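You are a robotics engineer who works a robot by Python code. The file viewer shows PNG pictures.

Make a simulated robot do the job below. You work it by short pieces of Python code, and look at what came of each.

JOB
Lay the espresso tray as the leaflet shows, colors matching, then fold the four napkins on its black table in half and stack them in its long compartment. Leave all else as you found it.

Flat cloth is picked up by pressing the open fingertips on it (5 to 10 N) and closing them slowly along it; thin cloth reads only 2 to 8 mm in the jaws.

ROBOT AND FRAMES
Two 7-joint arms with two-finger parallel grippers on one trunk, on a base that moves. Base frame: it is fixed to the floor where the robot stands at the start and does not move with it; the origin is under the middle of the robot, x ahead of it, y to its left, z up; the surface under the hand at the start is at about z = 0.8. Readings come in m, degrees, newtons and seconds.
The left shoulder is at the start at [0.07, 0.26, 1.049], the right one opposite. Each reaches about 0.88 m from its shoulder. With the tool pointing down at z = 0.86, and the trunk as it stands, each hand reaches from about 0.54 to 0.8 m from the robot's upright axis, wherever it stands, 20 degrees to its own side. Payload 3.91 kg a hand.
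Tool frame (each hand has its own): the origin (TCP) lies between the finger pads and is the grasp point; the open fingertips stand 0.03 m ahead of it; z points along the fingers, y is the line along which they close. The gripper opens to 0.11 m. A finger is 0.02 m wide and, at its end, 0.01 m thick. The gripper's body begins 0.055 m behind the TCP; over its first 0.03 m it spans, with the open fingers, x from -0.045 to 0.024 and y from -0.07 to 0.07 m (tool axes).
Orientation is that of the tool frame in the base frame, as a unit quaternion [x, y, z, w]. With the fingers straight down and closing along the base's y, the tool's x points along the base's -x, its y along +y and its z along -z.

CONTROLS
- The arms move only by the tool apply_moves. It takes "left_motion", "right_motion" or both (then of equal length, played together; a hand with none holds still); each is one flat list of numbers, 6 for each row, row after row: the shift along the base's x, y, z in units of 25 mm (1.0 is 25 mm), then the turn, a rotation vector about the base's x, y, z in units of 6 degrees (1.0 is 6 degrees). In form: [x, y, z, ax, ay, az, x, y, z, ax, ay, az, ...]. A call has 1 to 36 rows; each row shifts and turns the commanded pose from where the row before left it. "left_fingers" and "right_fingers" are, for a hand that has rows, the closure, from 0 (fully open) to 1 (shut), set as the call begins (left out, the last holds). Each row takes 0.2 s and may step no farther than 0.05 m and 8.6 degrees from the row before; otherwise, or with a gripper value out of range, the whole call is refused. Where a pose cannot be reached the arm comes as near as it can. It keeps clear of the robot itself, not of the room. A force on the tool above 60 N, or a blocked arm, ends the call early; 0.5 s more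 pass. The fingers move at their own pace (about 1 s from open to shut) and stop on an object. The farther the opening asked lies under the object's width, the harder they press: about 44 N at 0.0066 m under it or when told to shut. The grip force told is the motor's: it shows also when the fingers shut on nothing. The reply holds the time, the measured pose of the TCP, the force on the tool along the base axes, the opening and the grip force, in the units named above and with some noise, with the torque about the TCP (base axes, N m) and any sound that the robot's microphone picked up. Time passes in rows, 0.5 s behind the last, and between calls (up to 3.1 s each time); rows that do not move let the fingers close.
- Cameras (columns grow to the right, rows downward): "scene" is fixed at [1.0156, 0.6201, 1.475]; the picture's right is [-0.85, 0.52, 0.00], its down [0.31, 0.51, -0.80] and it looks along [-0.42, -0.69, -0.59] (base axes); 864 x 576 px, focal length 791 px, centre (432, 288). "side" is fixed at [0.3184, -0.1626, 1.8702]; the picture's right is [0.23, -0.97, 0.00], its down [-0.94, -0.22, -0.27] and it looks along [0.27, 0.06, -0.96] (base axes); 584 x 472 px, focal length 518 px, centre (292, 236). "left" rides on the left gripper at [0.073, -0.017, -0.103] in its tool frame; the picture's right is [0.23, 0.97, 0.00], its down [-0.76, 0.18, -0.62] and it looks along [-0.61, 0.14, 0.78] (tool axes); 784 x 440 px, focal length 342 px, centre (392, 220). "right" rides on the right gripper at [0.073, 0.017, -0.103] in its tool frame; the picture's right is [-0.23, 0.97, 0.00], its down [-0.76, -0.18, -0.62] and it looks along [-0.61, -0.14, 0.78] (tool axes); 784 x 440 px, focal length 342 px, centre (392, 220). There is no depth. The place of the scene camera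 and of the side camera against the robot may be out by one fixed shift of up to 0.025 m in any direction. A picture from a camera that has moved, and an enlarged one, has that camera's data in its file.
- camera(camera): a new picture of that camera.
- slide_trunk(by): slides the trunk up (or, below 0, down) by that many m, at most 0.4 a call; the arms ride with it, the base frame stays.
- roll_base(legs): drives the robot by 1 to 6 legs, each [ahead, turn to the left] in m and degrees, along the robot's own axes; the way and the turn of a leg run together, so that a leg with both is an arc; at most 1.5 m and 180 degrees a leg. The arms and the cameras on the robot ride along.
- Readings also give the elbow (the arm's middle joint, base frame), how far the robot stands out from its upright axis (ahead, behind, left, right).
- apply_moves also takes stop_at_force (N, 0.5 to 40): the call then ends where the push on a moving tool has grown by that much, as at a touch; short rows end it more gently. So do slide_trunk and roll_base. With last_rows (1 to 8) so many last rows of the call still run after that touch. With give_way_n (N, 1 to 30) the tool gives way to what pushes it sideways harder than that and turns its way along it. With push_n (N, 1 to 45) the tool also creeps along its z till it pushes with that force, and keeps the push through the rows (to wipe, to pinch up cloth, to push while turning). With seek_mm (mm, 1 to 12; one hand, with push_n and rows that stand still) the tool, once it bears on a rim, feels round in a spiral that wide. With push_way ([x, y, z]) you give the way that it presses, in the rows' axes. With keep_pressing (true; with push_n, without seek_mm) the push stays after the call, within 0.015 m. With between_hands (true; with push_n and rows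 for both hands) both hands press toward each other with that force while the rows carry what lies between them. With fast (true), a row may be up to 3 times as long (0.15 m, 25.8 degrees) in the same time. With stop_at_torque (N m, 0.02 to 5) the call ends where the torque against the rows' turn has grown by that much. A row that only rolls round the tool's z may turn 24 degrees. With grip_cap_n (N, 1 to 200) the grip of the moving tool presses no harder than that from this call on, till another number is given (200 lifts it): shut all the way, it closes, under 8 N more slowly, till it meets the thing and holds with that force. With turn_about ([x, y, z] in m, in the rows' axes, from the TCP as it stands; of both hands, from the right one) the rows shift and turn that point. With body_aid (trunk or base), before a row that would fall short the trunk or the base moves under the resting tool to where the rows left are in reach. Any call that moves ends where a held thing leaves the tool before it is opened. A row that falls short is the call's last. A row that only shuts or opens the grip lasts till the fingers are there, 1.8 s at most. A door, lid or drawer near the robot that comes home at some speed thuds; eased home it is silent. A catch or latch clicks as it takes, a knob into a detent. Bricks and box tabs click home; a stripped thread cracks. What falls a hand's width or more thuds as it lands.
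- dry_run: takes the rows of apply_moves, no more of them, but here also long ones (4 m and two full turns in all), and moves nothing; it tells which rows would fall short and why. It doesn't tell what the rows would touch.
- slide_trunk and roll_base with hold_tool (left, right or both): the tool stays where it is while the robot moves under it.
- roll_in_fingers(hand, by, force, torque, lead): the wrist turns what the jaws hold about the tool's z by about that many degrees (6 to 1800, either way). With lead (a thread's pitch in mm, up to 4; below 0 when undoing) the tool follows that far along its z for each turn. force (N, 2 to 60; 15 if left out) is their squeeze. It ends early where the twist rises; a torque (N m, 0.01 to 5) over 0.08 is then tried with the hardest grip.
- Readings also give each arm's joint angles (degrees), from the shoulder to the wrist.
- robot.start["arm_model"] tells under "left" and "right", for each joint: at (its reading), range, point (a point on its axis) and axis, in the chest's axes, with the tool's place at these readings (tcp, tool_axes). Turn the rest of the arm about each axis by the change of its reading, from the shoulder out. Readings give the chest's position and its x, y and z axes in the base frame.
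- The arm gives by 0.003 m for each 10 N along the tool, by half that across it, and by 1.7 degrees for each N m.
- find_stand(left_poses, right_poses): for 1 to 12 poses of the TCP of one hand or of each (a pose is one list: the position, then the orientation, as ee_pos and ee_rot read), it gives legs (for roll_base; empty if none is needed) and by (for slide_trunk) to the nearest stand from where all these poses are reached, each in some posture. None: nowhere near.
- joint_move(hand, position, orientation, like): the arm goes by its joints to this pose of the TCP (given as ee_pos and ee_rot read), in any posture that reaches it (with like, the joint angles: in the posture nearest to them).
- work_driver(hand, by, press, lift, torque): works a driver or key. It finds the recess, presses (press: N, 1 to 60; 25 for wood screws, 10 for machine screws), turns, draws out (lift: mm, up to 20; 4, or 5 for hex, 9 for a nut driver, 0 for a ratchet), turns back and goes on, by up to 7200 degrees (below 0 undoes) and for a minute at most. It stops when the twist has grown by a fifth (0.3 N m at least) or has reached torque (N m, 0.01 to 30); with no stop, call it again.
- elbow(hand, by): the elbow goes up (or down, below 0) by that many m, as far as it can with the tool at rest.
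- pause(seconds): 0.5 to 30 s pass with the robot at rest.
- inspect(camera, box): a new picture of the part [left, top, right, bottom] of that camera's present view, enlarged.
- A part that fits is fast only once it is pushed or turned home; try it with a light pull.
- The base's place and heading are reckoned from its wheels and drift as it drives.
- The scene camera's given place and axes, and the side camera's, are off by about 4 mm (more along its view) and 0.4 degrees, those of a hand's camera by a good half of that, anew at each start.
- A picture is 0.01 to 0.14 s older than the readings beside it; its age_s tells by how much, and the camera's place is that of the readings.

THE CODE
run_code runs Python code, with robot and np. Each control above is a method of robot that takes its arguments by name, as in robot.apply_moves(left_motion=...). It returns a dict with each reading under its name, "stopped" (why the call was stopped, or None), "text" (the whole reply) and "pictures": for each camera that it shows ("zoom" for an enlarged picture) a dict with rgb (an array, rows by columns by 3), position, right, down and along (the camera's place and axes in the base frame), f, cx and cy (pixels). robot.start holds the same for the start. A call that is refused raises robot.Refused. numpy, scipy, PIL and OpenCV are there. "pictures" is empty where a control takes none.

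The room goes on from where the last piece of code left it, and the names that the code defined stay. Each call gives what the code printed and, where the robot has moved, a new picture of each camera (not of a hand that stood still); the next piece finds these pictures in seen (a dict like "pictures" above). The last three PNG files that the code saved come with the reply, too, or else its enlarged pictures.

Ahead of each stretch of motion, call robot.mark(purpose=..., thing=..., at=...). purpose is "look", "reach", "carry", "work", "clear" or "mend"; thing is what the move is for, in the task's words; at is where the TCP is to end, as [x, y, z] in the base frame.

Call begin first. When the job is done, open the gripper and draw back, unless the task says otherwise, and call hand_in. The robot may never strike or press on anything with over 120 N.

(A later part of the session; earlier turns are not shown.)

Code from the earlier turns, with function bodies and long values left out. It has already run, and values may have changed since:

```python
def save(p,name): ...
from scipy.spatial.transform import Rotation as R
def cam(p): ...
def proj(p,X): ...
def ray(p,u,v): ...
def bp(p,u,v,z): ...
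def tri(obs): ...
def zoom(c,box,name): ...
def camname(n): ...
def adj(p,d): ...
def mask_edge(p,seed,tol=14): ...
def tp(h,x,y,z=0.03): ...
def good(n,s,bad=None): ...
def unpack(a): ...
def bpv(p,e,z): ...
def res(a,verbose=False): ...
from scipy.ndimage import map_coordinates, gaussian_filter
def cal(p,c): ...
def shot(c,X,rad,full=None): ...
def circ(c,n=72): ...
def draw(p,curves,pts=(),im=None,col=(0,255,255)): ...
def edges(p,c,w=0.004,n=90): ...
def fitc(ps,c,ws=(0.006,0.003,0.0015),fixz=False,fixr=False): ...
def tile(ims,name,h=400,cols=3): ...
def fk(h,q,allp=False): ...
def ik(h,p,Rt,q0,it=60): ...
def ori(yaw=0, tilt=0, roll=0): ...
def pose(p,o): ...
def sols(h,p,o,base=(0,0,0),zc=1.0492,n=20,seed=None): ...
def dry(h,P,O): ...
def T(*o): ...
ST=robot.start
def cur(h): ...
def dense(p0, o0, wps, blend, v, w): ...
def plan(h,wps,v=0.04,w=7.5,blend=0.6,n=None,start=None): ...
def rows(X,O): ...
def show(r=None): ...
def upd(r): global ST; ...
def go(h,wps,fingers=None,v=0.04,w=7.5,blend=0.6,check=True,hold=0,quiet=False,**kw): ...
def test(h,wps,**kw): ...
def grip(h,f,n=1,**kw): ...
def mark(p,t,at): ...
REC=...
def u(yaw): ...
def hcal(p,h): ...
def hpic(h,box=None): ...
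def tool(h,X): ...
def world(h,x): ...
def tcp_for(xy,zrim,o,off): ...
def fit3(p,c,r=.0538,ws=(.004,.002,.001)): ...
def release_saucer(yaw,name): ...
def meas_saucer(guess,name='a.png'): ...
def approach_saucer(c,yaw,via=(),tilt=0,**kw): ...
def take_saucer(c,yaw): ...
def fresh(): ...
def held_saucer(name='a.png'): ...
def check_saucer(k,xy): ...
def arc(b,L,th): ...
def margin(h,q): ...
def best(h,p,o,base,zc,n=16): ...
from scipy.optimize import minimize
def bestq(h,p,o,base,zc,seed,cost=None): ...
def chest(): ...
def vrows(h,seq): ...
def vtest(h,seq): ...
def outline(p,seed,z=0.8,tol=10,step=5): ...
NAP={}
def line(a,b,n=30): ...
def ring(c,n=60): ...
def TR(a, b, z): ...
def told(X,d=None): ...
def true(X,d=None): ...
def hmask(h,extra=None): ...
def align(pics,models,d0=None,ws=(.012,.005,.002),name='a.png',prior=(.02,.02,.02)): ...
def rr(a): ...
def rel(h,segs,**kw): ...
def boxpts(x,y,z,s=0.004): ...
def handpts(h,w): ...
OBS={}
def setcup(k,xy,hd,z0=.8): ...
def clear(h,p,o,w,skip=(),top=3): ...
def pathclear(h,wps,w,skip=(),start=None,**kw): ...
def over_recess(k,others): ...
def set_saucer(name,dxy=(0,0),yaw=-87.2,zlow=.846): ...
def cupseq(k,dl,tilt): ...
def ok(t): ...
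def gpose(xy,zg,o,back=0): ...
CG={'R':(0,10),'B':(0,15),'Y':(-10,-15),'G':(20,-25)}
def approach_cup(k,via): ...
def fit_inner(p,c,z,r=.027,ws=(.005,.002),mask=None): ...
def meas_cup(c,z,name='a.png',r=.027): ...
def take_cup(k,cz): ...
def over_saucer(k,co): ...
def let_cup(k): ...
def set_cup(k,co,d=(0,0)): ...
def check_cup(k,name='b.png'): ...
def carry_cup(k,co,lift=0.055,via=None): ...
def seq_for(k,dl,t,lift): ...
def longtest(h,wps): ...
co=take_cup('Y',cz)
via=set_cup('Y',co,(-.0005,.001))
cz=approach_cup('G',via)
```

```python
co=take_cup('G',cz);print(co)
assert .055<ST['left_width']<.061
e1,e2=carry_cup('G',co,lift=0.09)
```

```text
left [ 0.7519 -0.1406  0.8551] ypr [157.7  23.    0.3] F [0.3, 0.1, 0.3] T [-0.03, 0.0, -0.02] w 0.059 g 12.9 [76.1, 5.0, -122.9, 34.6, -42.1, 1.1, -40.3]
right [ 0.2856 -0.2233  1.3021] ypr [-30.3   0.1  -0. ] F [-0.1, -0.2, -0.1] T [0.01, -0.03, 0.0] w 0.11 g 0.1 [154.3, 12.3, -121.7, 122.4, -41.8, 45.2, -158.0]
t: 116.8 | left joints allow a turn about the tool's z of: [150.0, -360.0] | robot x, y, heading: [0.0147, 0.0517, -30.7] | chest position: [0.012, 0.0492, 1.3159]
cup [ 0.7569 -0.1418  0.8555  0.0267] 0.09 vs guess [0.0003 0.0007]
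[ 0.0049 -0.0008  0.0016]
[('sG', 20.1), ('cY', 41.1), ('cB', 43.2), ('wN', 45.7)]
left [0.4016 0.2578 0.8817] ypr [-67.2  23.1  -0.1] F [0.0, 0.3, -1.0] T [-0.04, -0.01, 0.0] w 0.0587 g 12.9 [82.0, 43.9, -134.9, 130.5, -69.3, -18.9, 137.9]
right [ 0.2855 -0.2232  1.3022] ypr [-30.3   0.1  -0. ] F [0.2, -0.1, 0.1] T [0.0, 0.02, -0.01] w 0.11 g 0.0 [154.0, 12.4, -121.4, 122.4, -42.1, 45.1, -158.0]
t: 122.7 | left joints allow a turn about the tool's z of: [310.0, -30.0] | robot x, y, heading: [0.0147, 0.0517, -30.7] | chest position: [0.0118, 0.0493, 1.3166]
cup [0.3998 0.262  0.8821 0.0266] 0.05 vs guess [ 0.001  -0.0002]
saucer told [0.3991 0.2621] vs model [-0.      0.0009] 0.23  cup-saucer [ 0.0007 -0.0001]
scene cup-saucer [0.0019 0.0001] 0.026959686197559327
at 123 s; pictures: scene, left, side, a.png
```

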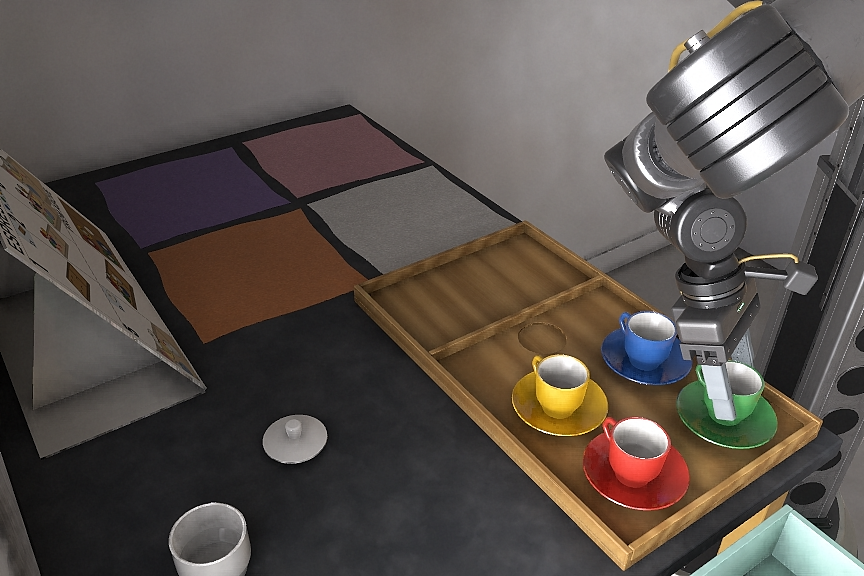

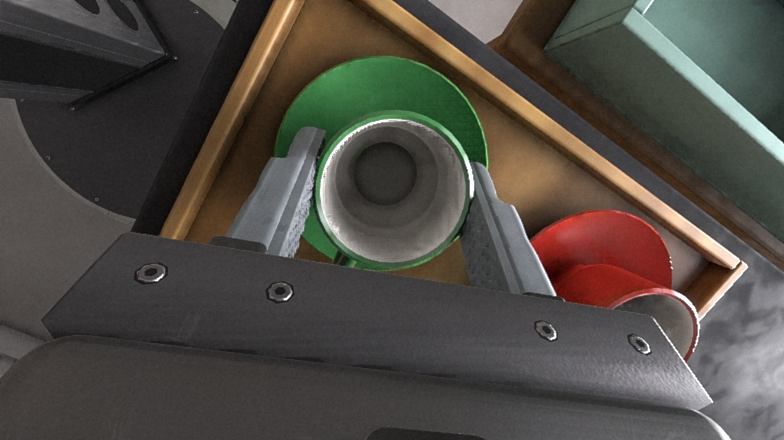

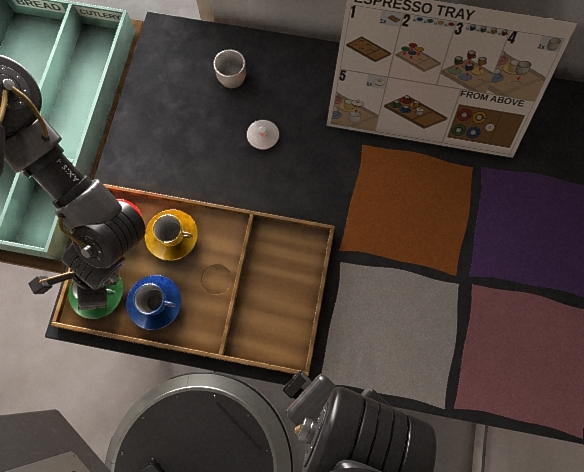

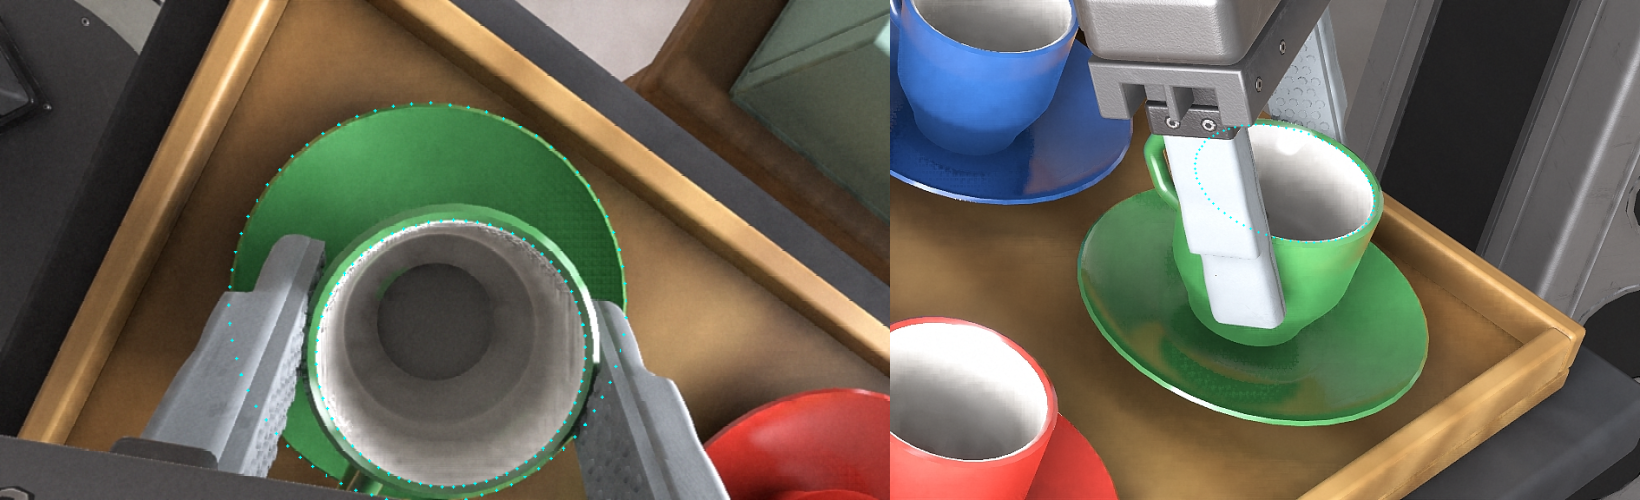

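```python
via=set_cup('G',co,(-.0012,0))
P,Q=cur('left')
w_=[(P+[0,0,.06],Q,0.03),([.50,.24,.96],ori(-55,-10))]
print(pathclear('left',w_,.08))
go('left',w_)
check_cup('G')
```

```text
STOPPED stopped in row 4 (left hand): the force on the tool changed by as much as was asked; the commanded pose now lies on the row's line, as far along as the tool got
left [0.4006 0.2576 0.873 ] ypr [-67.2  23.1  -0.1] F [0.1, 0.3, -1.6] T [-0.01, 0.02, 0.01] w 0.059 g 12.6 [79.2, 44.7, -132.0, 129.4, -71.2, -19.7, 137.4]
right [ 0.2862 -0.2228  1.3021] ypr [-30.3   0.1  -0.1] F [0.4, -0.1, 0.0] T [-0.01, 0.04, 0.0] w 0.11 g 0.2 [154.1, 12.4, -121.3, 122.3, -42.2, 45.3, -158.1]
t: 124.1 | left joints allow a turn about the tool's z of: [310.0, -30.0] | robot x, y, heading: [0.0147, 0.0517, -30.7] | chest position: [0.0125, 0.0496, 1.3154] | stopped in row 4 (left hand): the force on the tool changed by as much as was asked; the commanded pose now lies on the row's line, as far along as the tool got
rim z at touch 0.8734121388666268
left [0.4004 0.2576 0.8729] ypr [-67.2  23.1  -0.1] F [0.0, 0.3, -0.3] T [-0.02, 0.0, 0.0] w 0.08 g 0.1 [79.1, 44.7, -132.0, 129.3, -71.1, -19.7, 137.2]
right [ 0.2854 -0.2231  1.3022] ypr [-30.3   0.1  -0. ] F [0.4, 0.1, 0.1] T [-0.04, 0.04, -0.01] w 0.11 g 0.1 [154.1, 12.4, -121.3, 122.3, -42.2, 45.3, -158.1]
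t: 124.9 | left joints allow a turn about the tool's z of: [310.0, -30.0] | robot x, y, heading: [0.0147, 0.0517, -30.7] | chest position: [0.0118, 0.0493, 1.3155]
[('cG', 9.8), ('sG', 11.3), ('hG0', 28.5), ('hG1', 41.3)]
left [0.5001 0.2397 0.9598] ypr [-54.9   9.9   0.2] F [0.1, 0.6, -0.3] T [-0.08, 0.01, 0.0] w 0.08 g 0.1 [98.2, 61.1, -126.1, 128.4, -72.3, -8.2, 129.8]
right [ 0.2857 -0.2233  1.3021] ypr [-30.3   0.1  -0. ] F [0.5, 0.2, -0.3] T [-0.05, 0.05, 0.0] w 0.11 g 0.1 [154.1, 12.4, -121.3, 122.4, -42.2, 45.2, -158.0]
t: 126.8 | left joints allow a turn about the tool's z of: [300.0, -40.0] | robot x, y, heading: [0.0147, 0.0517, -30.7] | chest position: [0.012, 0.0491, 1.3158]
G [0.0012 0.0001] 0.027176248752942434 0.18
G [0.0004 0.0012] 0.027775861523918647 0.53
at 127 s; pictures: scene, left, side, b.png
```

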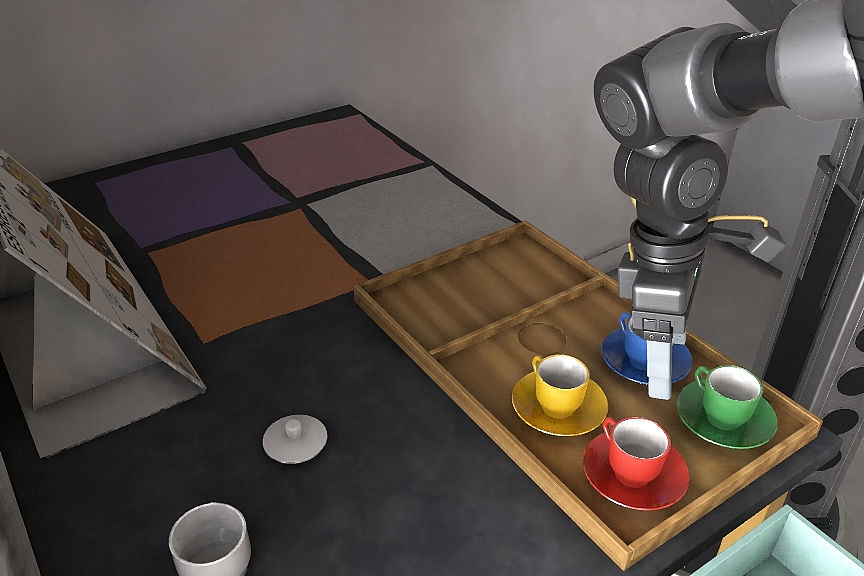

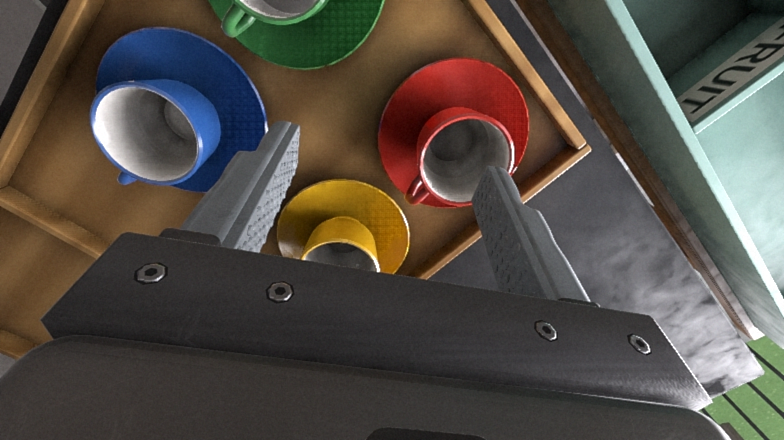

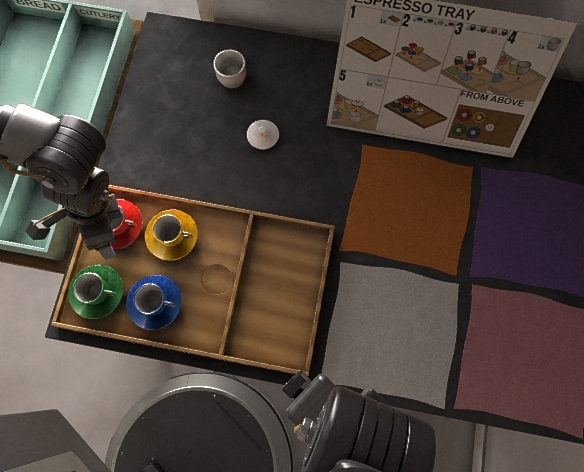

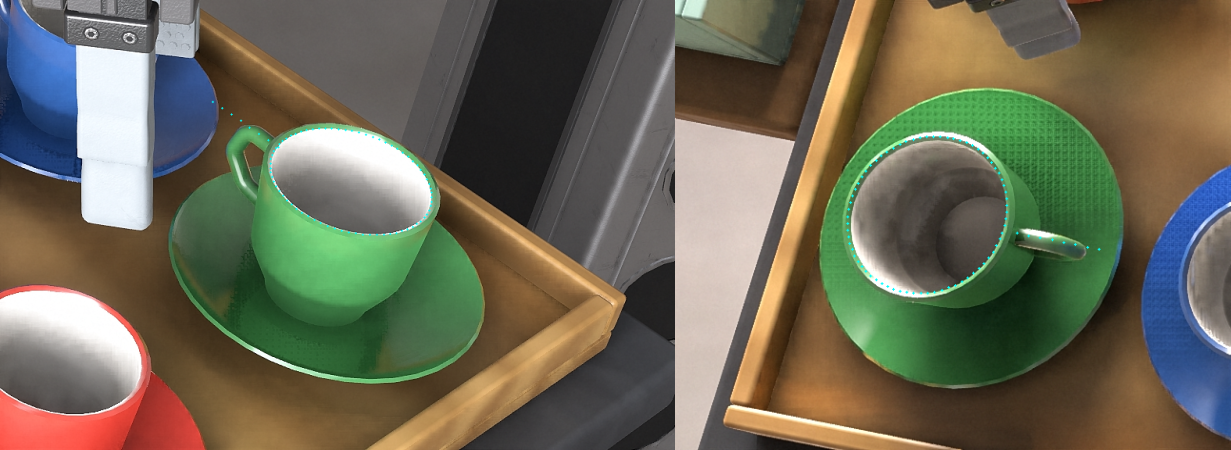

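```python
bA=(0.012,0.0493,-30.7);zc=1.316
def short(t):
    if 'every row' in t:return 'ok'
    import re
    return ' || '.join(re.sub(r' \(1 is at the shoulder\)','',l)[:150] for l in t.split('\n'))
def bowlseq(y0,y1,t):
    o0=ori(y0,t);o1=ori(y1,t);a=gpose([.959,.133],.843,o0);b=gpose(REC['W'],.852,o1)
    return [(gpose([.959,.133],.843,o0,.065),o0),(a,o0),(a+[0,0,.06],o0),(np.array([.65,.03,.92]),ori((y0+y1)/2,t)),(b+[0,0,.05],o1),(b,o1),(b+[0,0,.06],o1),
            (np.array([.8285,.025,.90]),ori(y1,0)),(np.array([.8285,.025,.845]),ori(y1,0)),(np.array([.8,.025,.93]),ori(y1,0)),(np.r_[REC['W'],.93],ori(y1,0)),(np.r_[REC['W'],.905],ori(y1,0))]
def vtest2(sl,sr): return robot.dry_run(left_motion=vrows('left',sl),right_motion=vrows('right',sr))['text']
def pair(c,z,b,zc,s=.09,roll=0,yl=0,yr=0,ang=2.8):
    d=s*u(ang);c=np.r_[c,z];Rr=R.from_rotvec(np.radians(roll)*u(ang))
    return (c+d,Rr*ori(ang+yl),b,zc),(c-d,Rr*ori(ang+yr),b,zc)
NC={'g':(.464,-.336),'o':(.7355,-.3246),'p':(.477,-.61),'v':(.747,-.598)}
def napseq(k,bp_,bc,zc,**kw):
    S=[pair(NC[k],.93,bp_,zc,**kw),pair(NC[k],.83,bp_,zc,**kw),pair(NC[k],1.0,bp_,zc,**kw),pair((.494,-.16),.99,bc,zc,**kw),pair((.49,-.04),.85,bc,zc,roll=-25,**kw),pair((.49,-.04),.95,bc,zc,**kw),pair((.494,-.15),.85,bc,zc,roll=25,**kw)]
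    return [a for a,b in S],[b for a,b in S]
for L,th in[(.1,0),(.11,-10),(.1,-15),(.13,0),(.08,-10)]:
    b=arc(bA,L,th);print(np.round(b,3))
    for y0,y1,t in[(-10,-87,20),(-30,-87,15),(-10,-110,20),(-10,-87,25)]:
        print('  bowl',y0,y1,t,short(vtest('left',[(p,o,b,zc) for p,o in bowlseq(y0,y1,t)])))
    print('  grey',short(vtest2(*napseq('g',b,b,zc))))
```

```text
[  0.098  -0.002 -30.7  ]
  bowl -10 -87 20 ok
  bowl -30 -87 15 ok
  bowl -10 -110 20 ok
  bowl -10 -87 25 ok
  grey left hand would fall short: row 1, 2, 3, 4, 5, 6, 7 (row 1: joint 5, 7 at its end; short by 0.282 m and 32.0 degrees; another posture of the arm reach || right hand would fall short: row 1, 2, 3, 4, 5, 6, 7 (row 1: joint 3, 7 at its end; short by 0.201 m and 18.0 degrees; another posture of the arm reac
[  0.101  -0.015 -40.7  ]
  bowl -10 -87 20 left hand would fall short: row 5, 7, 11 (row 5: joint 3, 4 at its end; short by 0.012 m and 3.0 degrees; another posture of the arm reaches the last 
  bowl -30 -87 15 left hand would fall short: row 5, 7, 11 (row 5: joint 3, 4 at its end; short by 0.016 m and 3.0 degrees; another posture of the arm reaches the last 
  bowl -10 -110 20 left hand would fall short: row 11 (row 11: joint 3, 4 at its end; short by 0.019 m and 0.0 degrees; another posture of the arm reaches the last pose;
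  bowl -10 -87 25 left hand would fall short: row 7, 11 (row 7: joint 3, 4 at its end; short by 0.012 m and 0.0 degrees; another posture of the arm reaches the last pos
  grey left hand would fall short: row 1, 2, 3, 4, 5, 6, 7 (row 1: joint 5, 7 at its end; short by 0.223 m and 36.0 degrees; another posture of the arm reach || right hand would fall short: row 1, 2, 3, 4, 5, 6, 7 (row 1: joint 3, 7 at its end; short by 0.199 m and 23.0 degrees; another posture of the arm reac
[  0.09   -0.012 -45.7  ]
  bowl -10 -87 20 left hand would fall short: row 5, 7, 11 (row 5: joint 4 at its end; short by 0.021 m and 5.0 degrees; another posture of the arm reaches the last pos
  bowl -30 -87 15 left hand would fall short: row 5, 7, 11 (row 5: joint 3, 4 at its end; short by 0.022 m and 4.0 degrees; another posture of the arm reaches the last 
  bowl -10 -110 20 left hand would fall short: row 11 (row 11: joint 3, 4 at its end; short by 0.03 m and 0.0 degrees; another posture of the arm reaches the last pose; 
  bowl -10 -87 25 left hand would fall short: row 5, 7, 11 (row 5: joint 4 at its end; short by 0.006 m and 1.0 degrees; another posture of the arm reaches the last pos
  grey left hand would fall short: row 1, 2, 3, 4, 5, 6, 7 (row 1: joint 5, 7 at its end; short by 0.195 m and 38.0 degrees; another posture of the arm reach || right hand would fall short: row 1, 2, 3, 4, 5, 6, 7 (row 1: joint 3, 7 at its end; short by 0.209 m and 27.0 degrees; another posture of the arm reac
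[  0.124  -0.017 -30.7  ]
  bowl -10 -87 20 left hand would fall short: row 7 (row 7: joint 4 at its end; short by 0.008 m and 0.0 degrees; another posture of the arm reaches the last pose; with
  bowl -30 -87 15 left hand would fall short: row 7 (row 7: joint 3, 4 at its end; short by 0.006 m and 0.0 degrees; another posture of the arm reaches the last pose; w
  bowl -10 -110 20 ok
  bowl -10 -87 25 ok
  grey left hand would fall short: row 1, 2, 3, 4, 5, 6, 7 (row 1: joint 5, 7 at its end; short by 0.297 m and 35.0 degrees; another posture of the arm reach || right hand would fall short: row 1, 2, 3, 4, 5, 6, 7 (row 1: joint 7 at its end; short by 0.181 m and 16.0 degrees; another posture of the arm reaches
[  0.077   0.003 -40.7  ]
  bowl -10 -87 20 ok
  bowl -30 -87 15 ok
  bowl -10 -110 20 ok
  bowl -10 -87 25 ok
  grey left hand would fall short: row 1, 2, 3, 4, 5, 6, 7 (row 1: joint 5, 7 at its end; short by 0.214 m and 33.0 degrees; another posture of the arm reach || right hand would fall short: row 1, 2, 3, 4, 5, 6, 7 (row 1: joint 3, 7 at its end; short by 0.212 m and 24.0 degrees; another posture of the arm reac
at 127 s; pictures: scene, side
```

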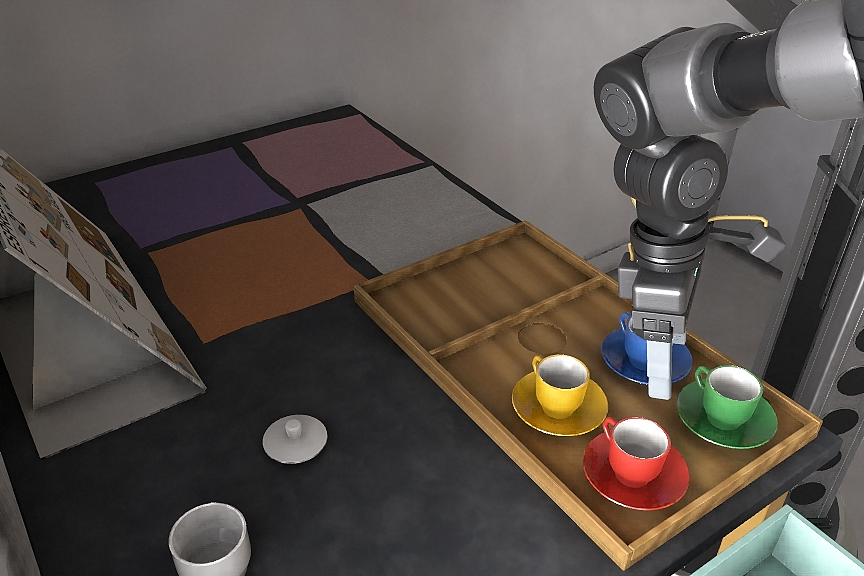

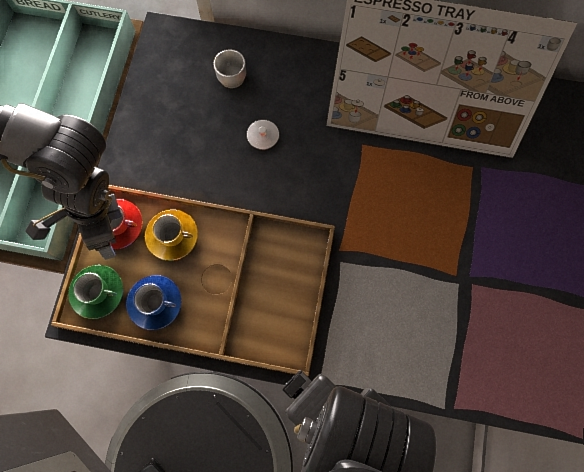

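```python
def napseq(k,bp_,bc,zc,yl=-180,yr=-180,s=.09):
    kw=dict(yl=yl,yr=yr,s=s)
    S=[pair(NC['g'],1.05,bc,zc,yl=-100 if yl<-90 else -40,yr=-100 if yr<-90 else -30,s=.16),pair(NC[k],.93,bp_,zc,**kw),pair(NC[k],.83,bp_,zc,**kw),pair(NC[k],1.0,bp_,zc,**kw),pair((.494,-.16),.99,bc,zc,**kw),pair((.49,-.04),.85,bc,zc,roll=-25,**kw),pair((.49,-.04),.95,bc,zc,**kw),pair((.494,-.15),.85,bc,zc,roll=25,**kw)]
    return [a for a,b in S],[b for a,b in S]
for b in[arc(bA,.1,0),arc(bA,.08,-10),(0,-.03,-40),(0.05,-.1,-30),(0.0,-.1,-25),(0.05,-.05,-45)]:
  for z_ in(1.316,1.15):
    print(np.round(b,3),z_)
    for yl,yr in[(-180,-180),(-180,0)]:
        print('  ',yl,yr,short(vtest2(*napseq('g',b,b,z_,yl,yr))))
```

```text
[  0.098  -0.002 -30.7  ] 1.316
   -180 -180 left hand would fall short: row 3 (row 3: joint 2 at its end; short by 0.003 m and 0.0 degrees; another posture of the arm reaches the last pose; with || right hand would fall short: row 6, 7 (row 6: joint 2, 5 at its end; short by 0.1 m and 13.0 degrees; another posture of the arm reaches the last pose
   -180 0 left hand would fall short: row 3 (row 3: joint 2 at its end; short by 0.003 m and 0.0 degrees; another posture of the arm reaches the last pose; with || right hand would fall short: row 2, 3, 4, 5, 6, 7, 8 (row 2: joint 5, 7 at its end; short by 0.103 m and 22.0 degrees; another posture of the arm reac
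[  0.098  -0.002 -30.7  ] 1.15
   -180 -180 right hand would fall short: row 6, 7 (row 6: the arm would meet the robot's body; short by 0.115 m and 15.0 degrees; another posture of the arm reach
   -180 0 right hand would fall short: row 2, 3, 4, 5, 6, 7, 8 (row 2: joint 5, 7 at its end; short by 0.091 m and 20.0 degrees; another posture of the arm reac
[  0.077   0.003 -40.7  ] 1.316
   -180 -180 right hand would fall short: row 6, 7 (row 6: joint 2, 5 at its end; short by 0.139 m and 19.0 degrees; another posture of the arm reaches the last po
   -180 0 right hand would fall short: row 2, 3, 4, 5, 6, 7, 8 (row 2: joint 3, 7 at its end; short by 0.132 m and 29.0 degrees; another posture of the arm reac
[  0.077   0.003 -40.7  ] 1.15
   -180 -180 right hand would fall short: row 6, 7 (row 6: joint 2, 5 at its end; short by 0.128 m and 18.0 degrees; another posture of the arm reaches the last po
   -180 0 right hand would fall short: row 2, 3, 4, 5, 6, 7, 8 (row 2: joint 3, 7 at its end; short by 0.128 m and 28.0 degrees; another posture of the arm reac
[  0.    -0.03 -40.  ] 1.316
   -180 -180 right hand would fall short: row 5, 6, 7, 8 (row 5: joint 2, 5 at its end; short by 0.005 m and 0.0 degrees; another posture of the arm reaches the la
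   -180 0 right hand would fall short: row 2, 3, 4, 5, 6, 7, 8 (row 2: joint 3, 7 at its end; short by 0.116 m and 25.0 degrees; another posture of the arm reac
[  0.    -0.03 -40.  ] 1.15
   -180 -180 right hand would fall short: row 6, 7, 8 (row 6: joint 2 at its end; short by 0.184 m and 25.0 degrees; another posture of the arm reaches the last po
   -180 0 right hand would fall short: row 2, 3, 4, 5, 6, 7, 8 (row 2: joint 3, 7 at its end; short by 0.102 m and 22.0 degrees; another posture of the arm reac
[  0.05  -0.1  -30.  ] 1.316
   -180 -180 right hand would fall short: row 6, 7, 8 (row 6: joint 2, 5 at its end; short by 0.169 m and 23.0 degrees; another posture of the arm reaches the last
   -180 0 right hand would fall short: row 2, 3, 4, 5, 6, 7, 8 (row 2: joint 3, 7 at its end; short by 0.05 m and 11.0 degrees; another posture of the arm reach
[  0.05  -0.1  -30.  ] 1.15
   -180 -180 right hand would fall short: row 6, 7, 8 (row 6: the arm would meet the robot's body; short by 0.171 m and 23.0 degrees; another posture of the arm re
   -180 0 right hand would fall short: row 2, 3, 4, 5, 6, 7, 8 (row 2: joint 3, 7 at its end; short by 0.035 m and 8.0 degrees; another posture of the arm reach
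[  0.   -0.1 -25. ] 1.316
   -180 -180 right hand would fall short: row 6, 7, 8 (row 6: joint 2, 5 at its end; short by 0.154 m and 21.0 degrees; another posture of the arm reaches the last
   -180 0 right hand would fall short: row 2, 3, 4, 5, 6, 7, 8 (row 2: joint 3, 7 at its end; short by 0.056 m and 12.0 degrees; another posture of the arm reac
[  0.   -0.1 -25. ] 1.15
   -180 -180 right hand would fall short: row 6, 7 (row 6: the arm would meet the robot's body; short by 0.161 m and 22.0 degrees; another posture of the arm reach
   -180 0 right hand would fall short: row 2, 3, 4, 5, 6, 7, 8 (row 2: joint 3, 7 at its end; short by 0.042 m and 9.0 degrees; another posture of the arm reach
[  0.05  -0.05 -45.  ] 1.316
   -180 -180 right hand would fall short: row 5, 6, 7, 8 (row 5: joint 2, 5 at its end; short by 0.029 m and 0.0 degrees; another posture of the arm reaches the la
   -180 0 right hand would fall short: row 2, 3, 4, 5, 6, 7, 8 (row 2: the arm would meet the robot's body; short by 0.106 m and 23.0 degrees; another posture o
[  0.05  -0.05 -45.  ] 1.15
   -180 -180 right hand would fall short: row 5, 6, 7, 8 (row 5: joint 2 at its end; short by 0.022 m and 0.0 degrees; another posture of the arm reaches the last 
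   -180 0 right hand would fall short: row 2, 3, 4, 5, 6, 7, 8 (row 2: the arm would meet the robot's body; short by 0.093 m and 20.0 degrees; another posture o
at 127 s; pictures: scene, side
```

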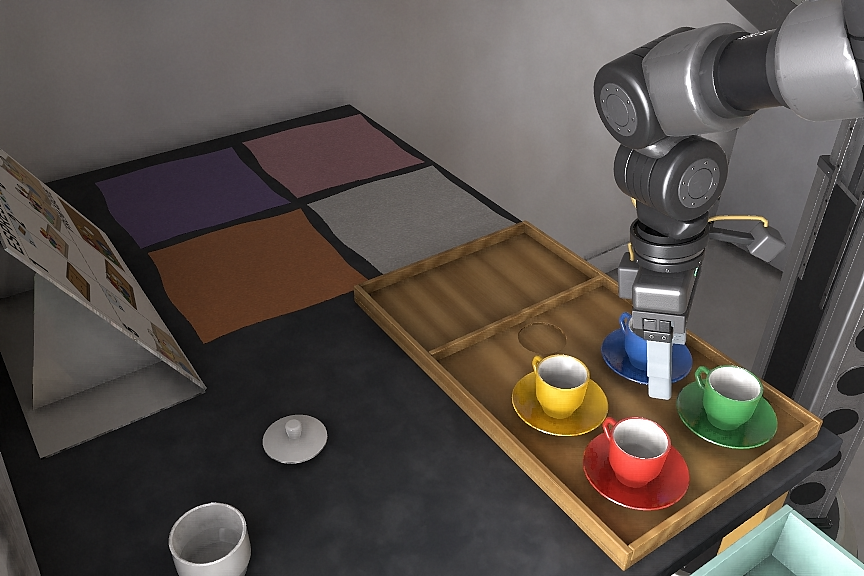

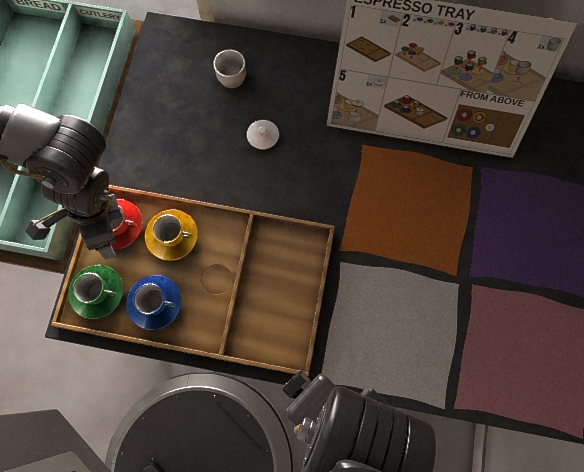

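```python
ps=[shot('side',[.959,.133,.85],0.07),shot('scene',[.959,.133,.85],0.07)]
cb,e=fitc([ps[0]],[.959,.133,.8565,.0352],ws=(.003,.001),fixz=True);print(cb,e)
cb2,e=fitc([ps[1]],[.959,.133,.8565,.0352],ws=(.003,.001),fixz=True);print(cb2,e)
tile([draw(ps[0],[circ(cb)]),draw(ps[1],[circ(cb2)])],'b.png',h=450)
oB=ori(-20,18)
mark('reach','sugar bowl',gpose([.959,.133],.843,oB))
r=upd(robot.roll_base(legs=[[0.1,0.0]]));show()
pl_=hpic('left');pr_=hpic('right')
d2=align([(pr_,hmask('right'))],list(NAP.values()),name=None)
c=told([.959,.133,0])
w_=[(gpose(c,.843,oB,.07),oB),(gpose(c,.843,oB,.042),oB,0.02)]
print(pathclear('left',w_,.094))
go('left',w_,fingers=0.145,v=0.045)
p=hpic('left',[250,20,540,260])
cz,e=fitc([p],[c[0],c[1],.8565,.035],ws=(.004,.002,.001),fixz=True);print(cz,e)
tile([draw(p,[circ(cz)])],'a.png',h=600)
```

```text
[0.9595 0.1332 0.8565 0.0352] 3.9512332656733984e-05
[0.958  0.1335 0.8565 0.0334] 0.00026412700732849487
left [0.5832 0.1918 0.9615] ypr [-54.9   9.9   0.3] F [0.1, 0.5, -0.2] T [-0.05, 0.03, 0.0] w 0.08 g 0.1 [98.3, 61.1, -126.1, 128.5, -72.4, -8.1, 129.8]
right [ 0.3685 -0.271   1.3031] ypr [-30.3   0.    0. ] F [-0.5, -0.2, -0.3] T [0.02, -0.05, 0.0] w 0.11 g 0.0 [154.1, 12.4, -121.3, 122.3, -42.2, 45.2, -158.0]
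t: 128.7 | robot x, y, heading: [0.0991, -0.0021, -30.4] | chest position: [0.0945, 0.0012, 1.3158]
drift mm,mm,deg [-1.7  2.2] 0.01 n 310 med 0.73
[('bowl', 14.8), ('cY', 50.6), ('hY0', 67.9), ('hY1', 72.5)]
left [0.9441 0.1377 0.8943] ypr [-19.8 -17.8  -0.3] F [0.3, 0.2, 0.3] T [-0.03, 0.05, -0.01] w 0.094 g 0.0 [79.9, 40.1, -118.8, 42.5, -41.9, 12.7, 115.1]
right [ 0.371  -0.2723  1.3023] ypr [-30.3   0.1  -0. ] F [0.2, 0.0, 0.2] T [0.0, 0.01, 0.0] w 0.11 g 0.1 [154.0, 12.4, -121.3, 122.4, -42.2, 45.1, -158.0]
t: 131.2 | left joints allow a turn about the tool's z of: [300.0, -330.0] | robot x, y, heading: [0.0991, -0.0021, -30.4] | chest position: [0.0971, -0.0001, 1.3162]
[0.9558 0.1358 0.8565 0.0328] 0.000189859889665054
at 131 s; pictures: scene, right, left, side, b.png, a.png
```

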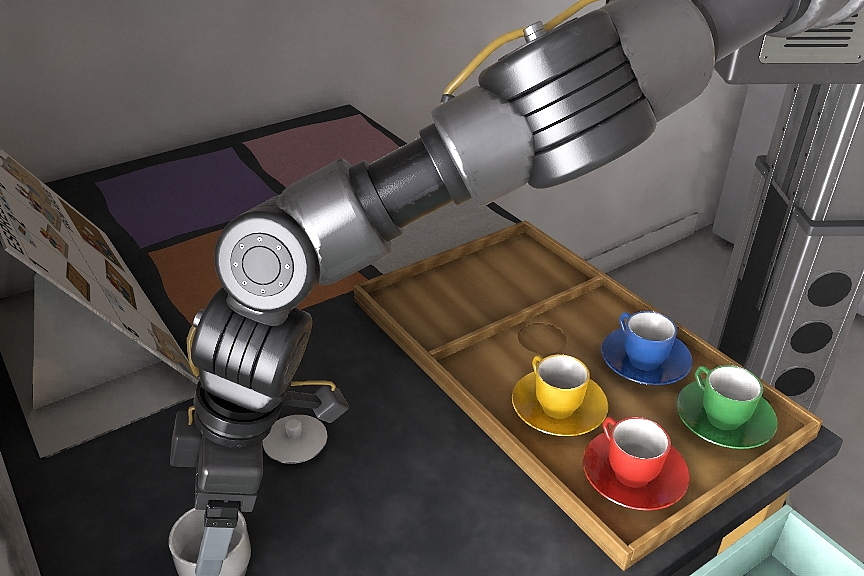

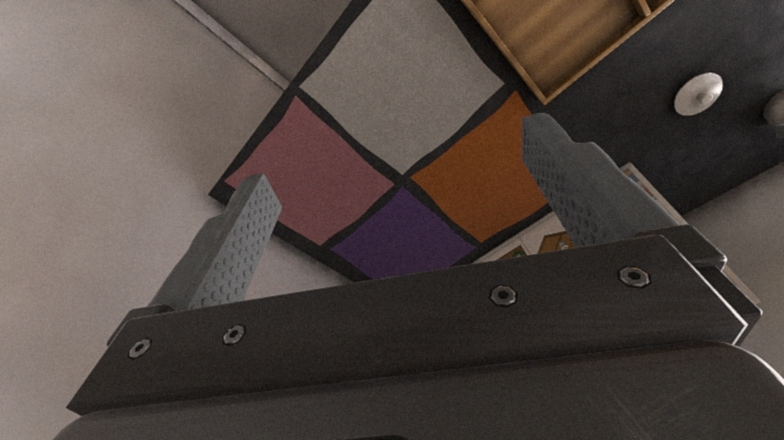

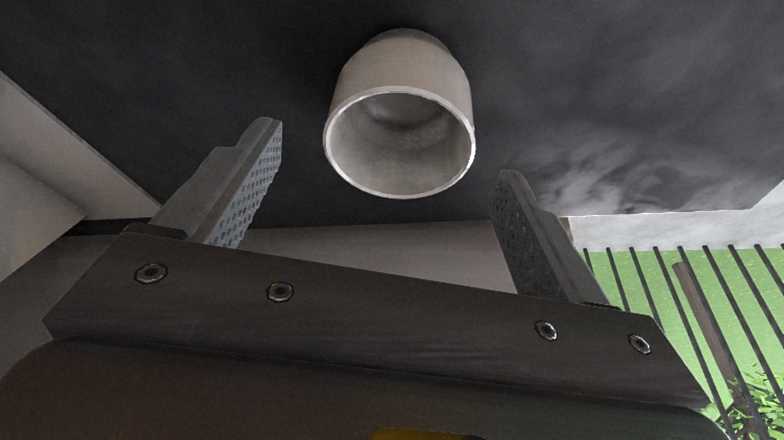

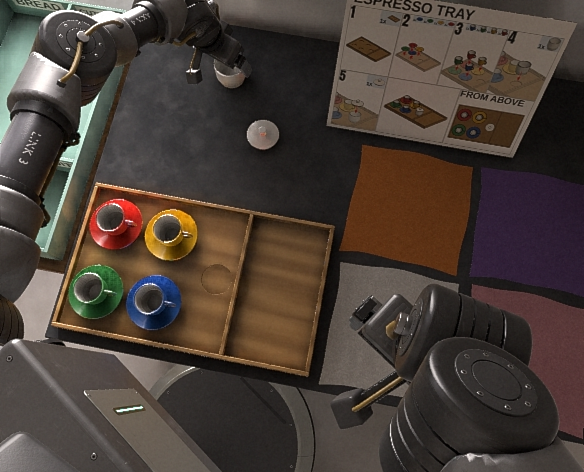

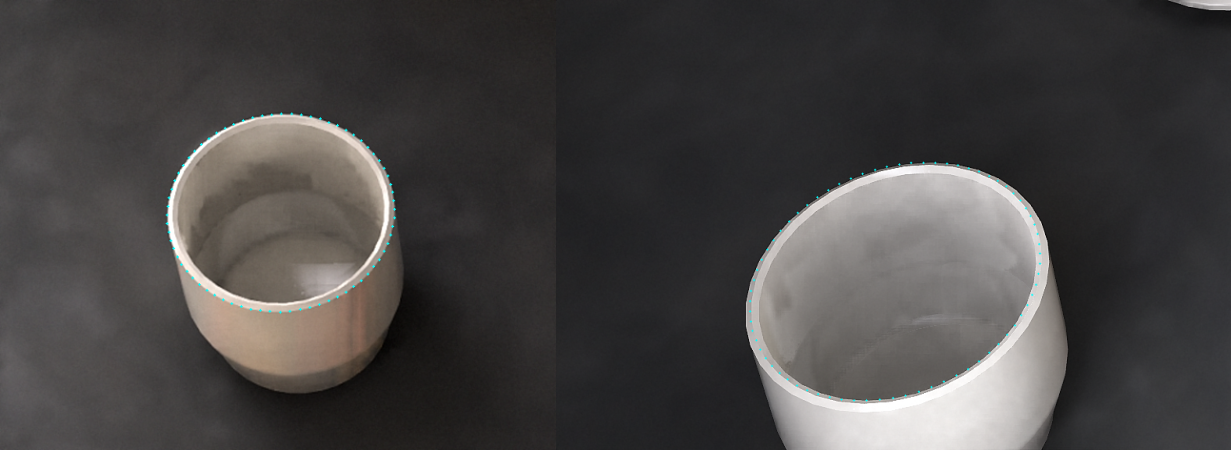

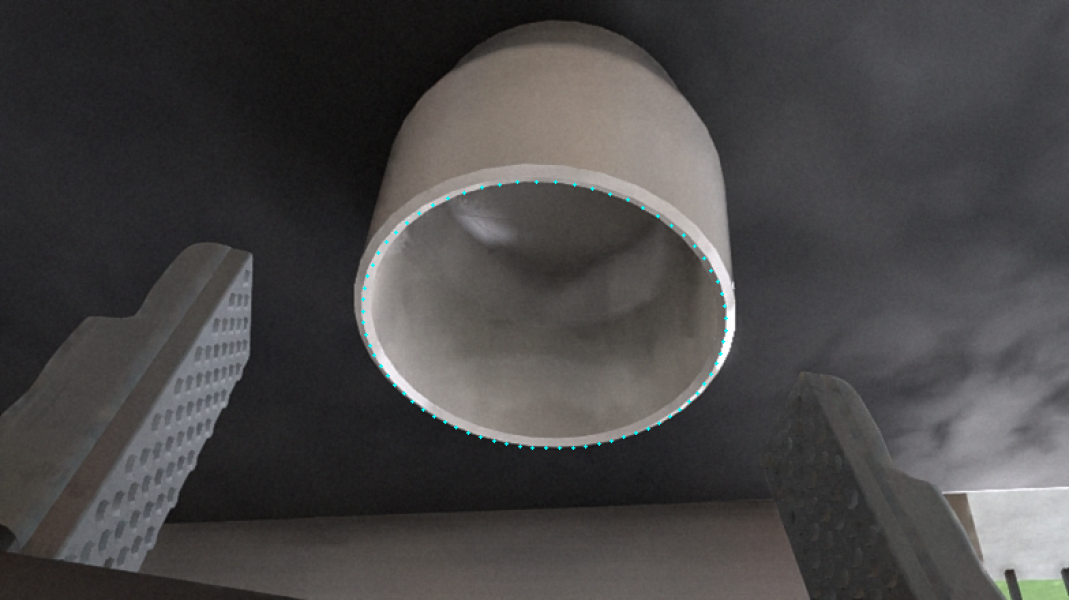

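```python
def fit_ring(p,c,z,rin,rout,free_z=False,sig=(4,1.5)):
    g=np.sqrt(np.asarray(p['rgb']).astype(float)).mean(2);H,W=g.shape
    a=np.array([c[0],c[1],z,1.0])
    for s in sig:
        gs=gaussian_filter(g,1);G_=np.hypot(*np.gradient(gs));G_=gaussian_filter(np.sqrt(G_),s)
        def cost(x):
            b=a+np.array([x[0],x[1],x[2] if free_z else 0,0 if free_z else x[2]*30])*1e-3
            uv=np.vstack([proj(p,circ([b[0],b[1],b[2],r_*b[3]],120)) for r_ in(rin,rout)])
            return -map_coordinates(G_,[uv[:,1]-.5,uv[:,0]-.5],order=1,mode='constant').mean()
        st=min(([i,j,0] for i in np.arange(-3,3.1,.5) for j in np.arange(-3,3.1,.5)),key=cost) if s==sig[0] else [0,0,0]
        x=minimize(cost,st,method='Nelder-Mead',options=dict(initial_simplex=np.array(st)+np.vstack([np.zeros(3),np.eye(3)*.4]),xatol=.01,fatol=1e-6)).x
        a=a+np.array([x[0],x[1],x[2] if free_z else 0,0 if free_z else x[2]*30])*1e-3
    return a
a=fit_ring(p,cz,.8565,.0322,.035,free_z=True);print(a)
a=fit_ring(p,cz,.8565,.0322,.035);print(a)
tile([draw(p,[circ([*a[:3],r_*a[3]]) for r_ in(.0322,.035)])],'b.png',h=600)
```

```text
[0.9575 0.1355 0.853  1.    ]
[0.9541 0.1361 0.8565 0.97  ]
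at 131 s; pictures: b.png
```

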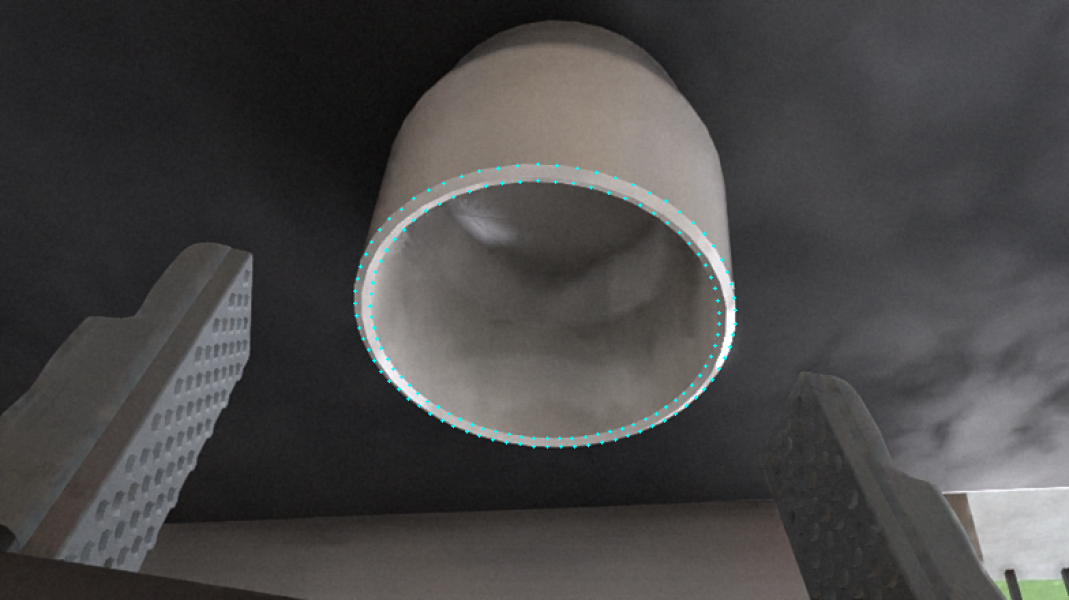

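```python
cz=np.array([.956,.1357])
go('left',[(gpose(cz,.841,oB),oB,0.016)],blend=0.5,quiet=True)
assert np.abs(ST['left_contact_force']).max()<3
grip('left',1.0,grip_cap_n=22)
assert .066<ST['left_width']<.073
p=hpic('left',[250,60,540,290]);a=fit_ring(p,cz,.8545,.0322,.035);print(a);bo=tool('left',a[:3]);print(bo)
tile([draw(p,[circ([*a[:3],r_*a[3]]) for r_ in(.0322,.035)])],'b.png',h=450)
del OBS['bowl']
DR=np.array([-.0017,.001,0])
o1=ori(-87,18);pl=tcp_for(told([*REC['W'],0])[:2],.8545+.008,o1,bo);P,Q=cur('left')
w_=[(P+[-.005,0,.06],Q,.022),([.66,.04,.915],ori(-65,18)),(pl+[.004,0,.05],o1),(pl+[0,0,.012],o1,.016)]
print(pathclear('left',w_,.07))
mark('carry','sugar bowl',pl)
go('left',w_)
rim=world('left',bo)
ps=shot('scene',[*REC['W'],.84],0.07);s=fit_ring(ps,true(rim),rim[2],.0322,.035);print('scene',s,s[:2]-[.0008,.0005]-REC['W'])
p=hpic('left',[250,0,540,220])
tile([draw(ps,[circ([*s[:3],.035]),circ([*REC['W']+[.0004,.0003],.8125,.0314])]),draw(p,[told(circ([*REC['W'],.8125,.0314]))])],'a.png',h=520)
```

```text
left [0.9519 0.1371 0.8536] ypr [-20.1 -18.4  -0. ] F [0.4, 0.6, 1.3] T [-0.09, 0.04, -0.01] w 0.069 g 18.9 [72.7, 33.1, -120.2, 26.6, -37.3, 20.0, 113.4]
right [ 0.3709 -0.2725  1.3022] ypr [-30.3   0.1  -0. ] F [-0.1, -0.2, 0.1] T [0.01, -0.03, -0.01] w 0.11 g 0.0 [154.0, 12.4, -121.3, 122.4, -42.2, 45.1, -158.0]
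t: 134.0 | left joints allow a turn about the tool's z of: [310.0, -70.0] | robot x, y, heading: [0.0991, -0.0021, -30.4] | chest position: [0.097, -0.0003, 1.3162]
[0.9574 0.135  0.8545 1.0405]
[-0.0059 -0.0001  0.001 ]
[('wD', 37.6), ('hB1', 46.6), ('hY1', 46.7), ('wF', 56.0)]
left [0.4827 0.0409 0.8732] ypr [-87.2 -17.6   0.2] F [0.5, -0.1, -0.9] T [0.04, 0.07, -0.01] w 0.069 g 19.3 [73.0, 48.0, -124.3, 133.3, -36.8, -43.8, 95.9]
right [ 0.371  -0.2729  1.3021] ypr [-30.3   0.1  -0. ] F [0.5, -0.1, -0.1] T [0.0, 0.05, -0.01] w 0.11 g 0.2 [154.1, 12.4, -121.3, 122.3, -42.2, 45.2, -158.0]
t: 138.3 | left joints allow a turn about the tool's z of: [260.0, -70.0] | robot x, y, heading: [0.0991, -0.0021, -30.4] | chest position: [0.0971, -0.0006, 1.3157]
scene [0.4847 0.0361 0.874  0.9939] [-0.0007  0.0006]
at 138 s; pictures: scene, left, side, b.png, a.png
```

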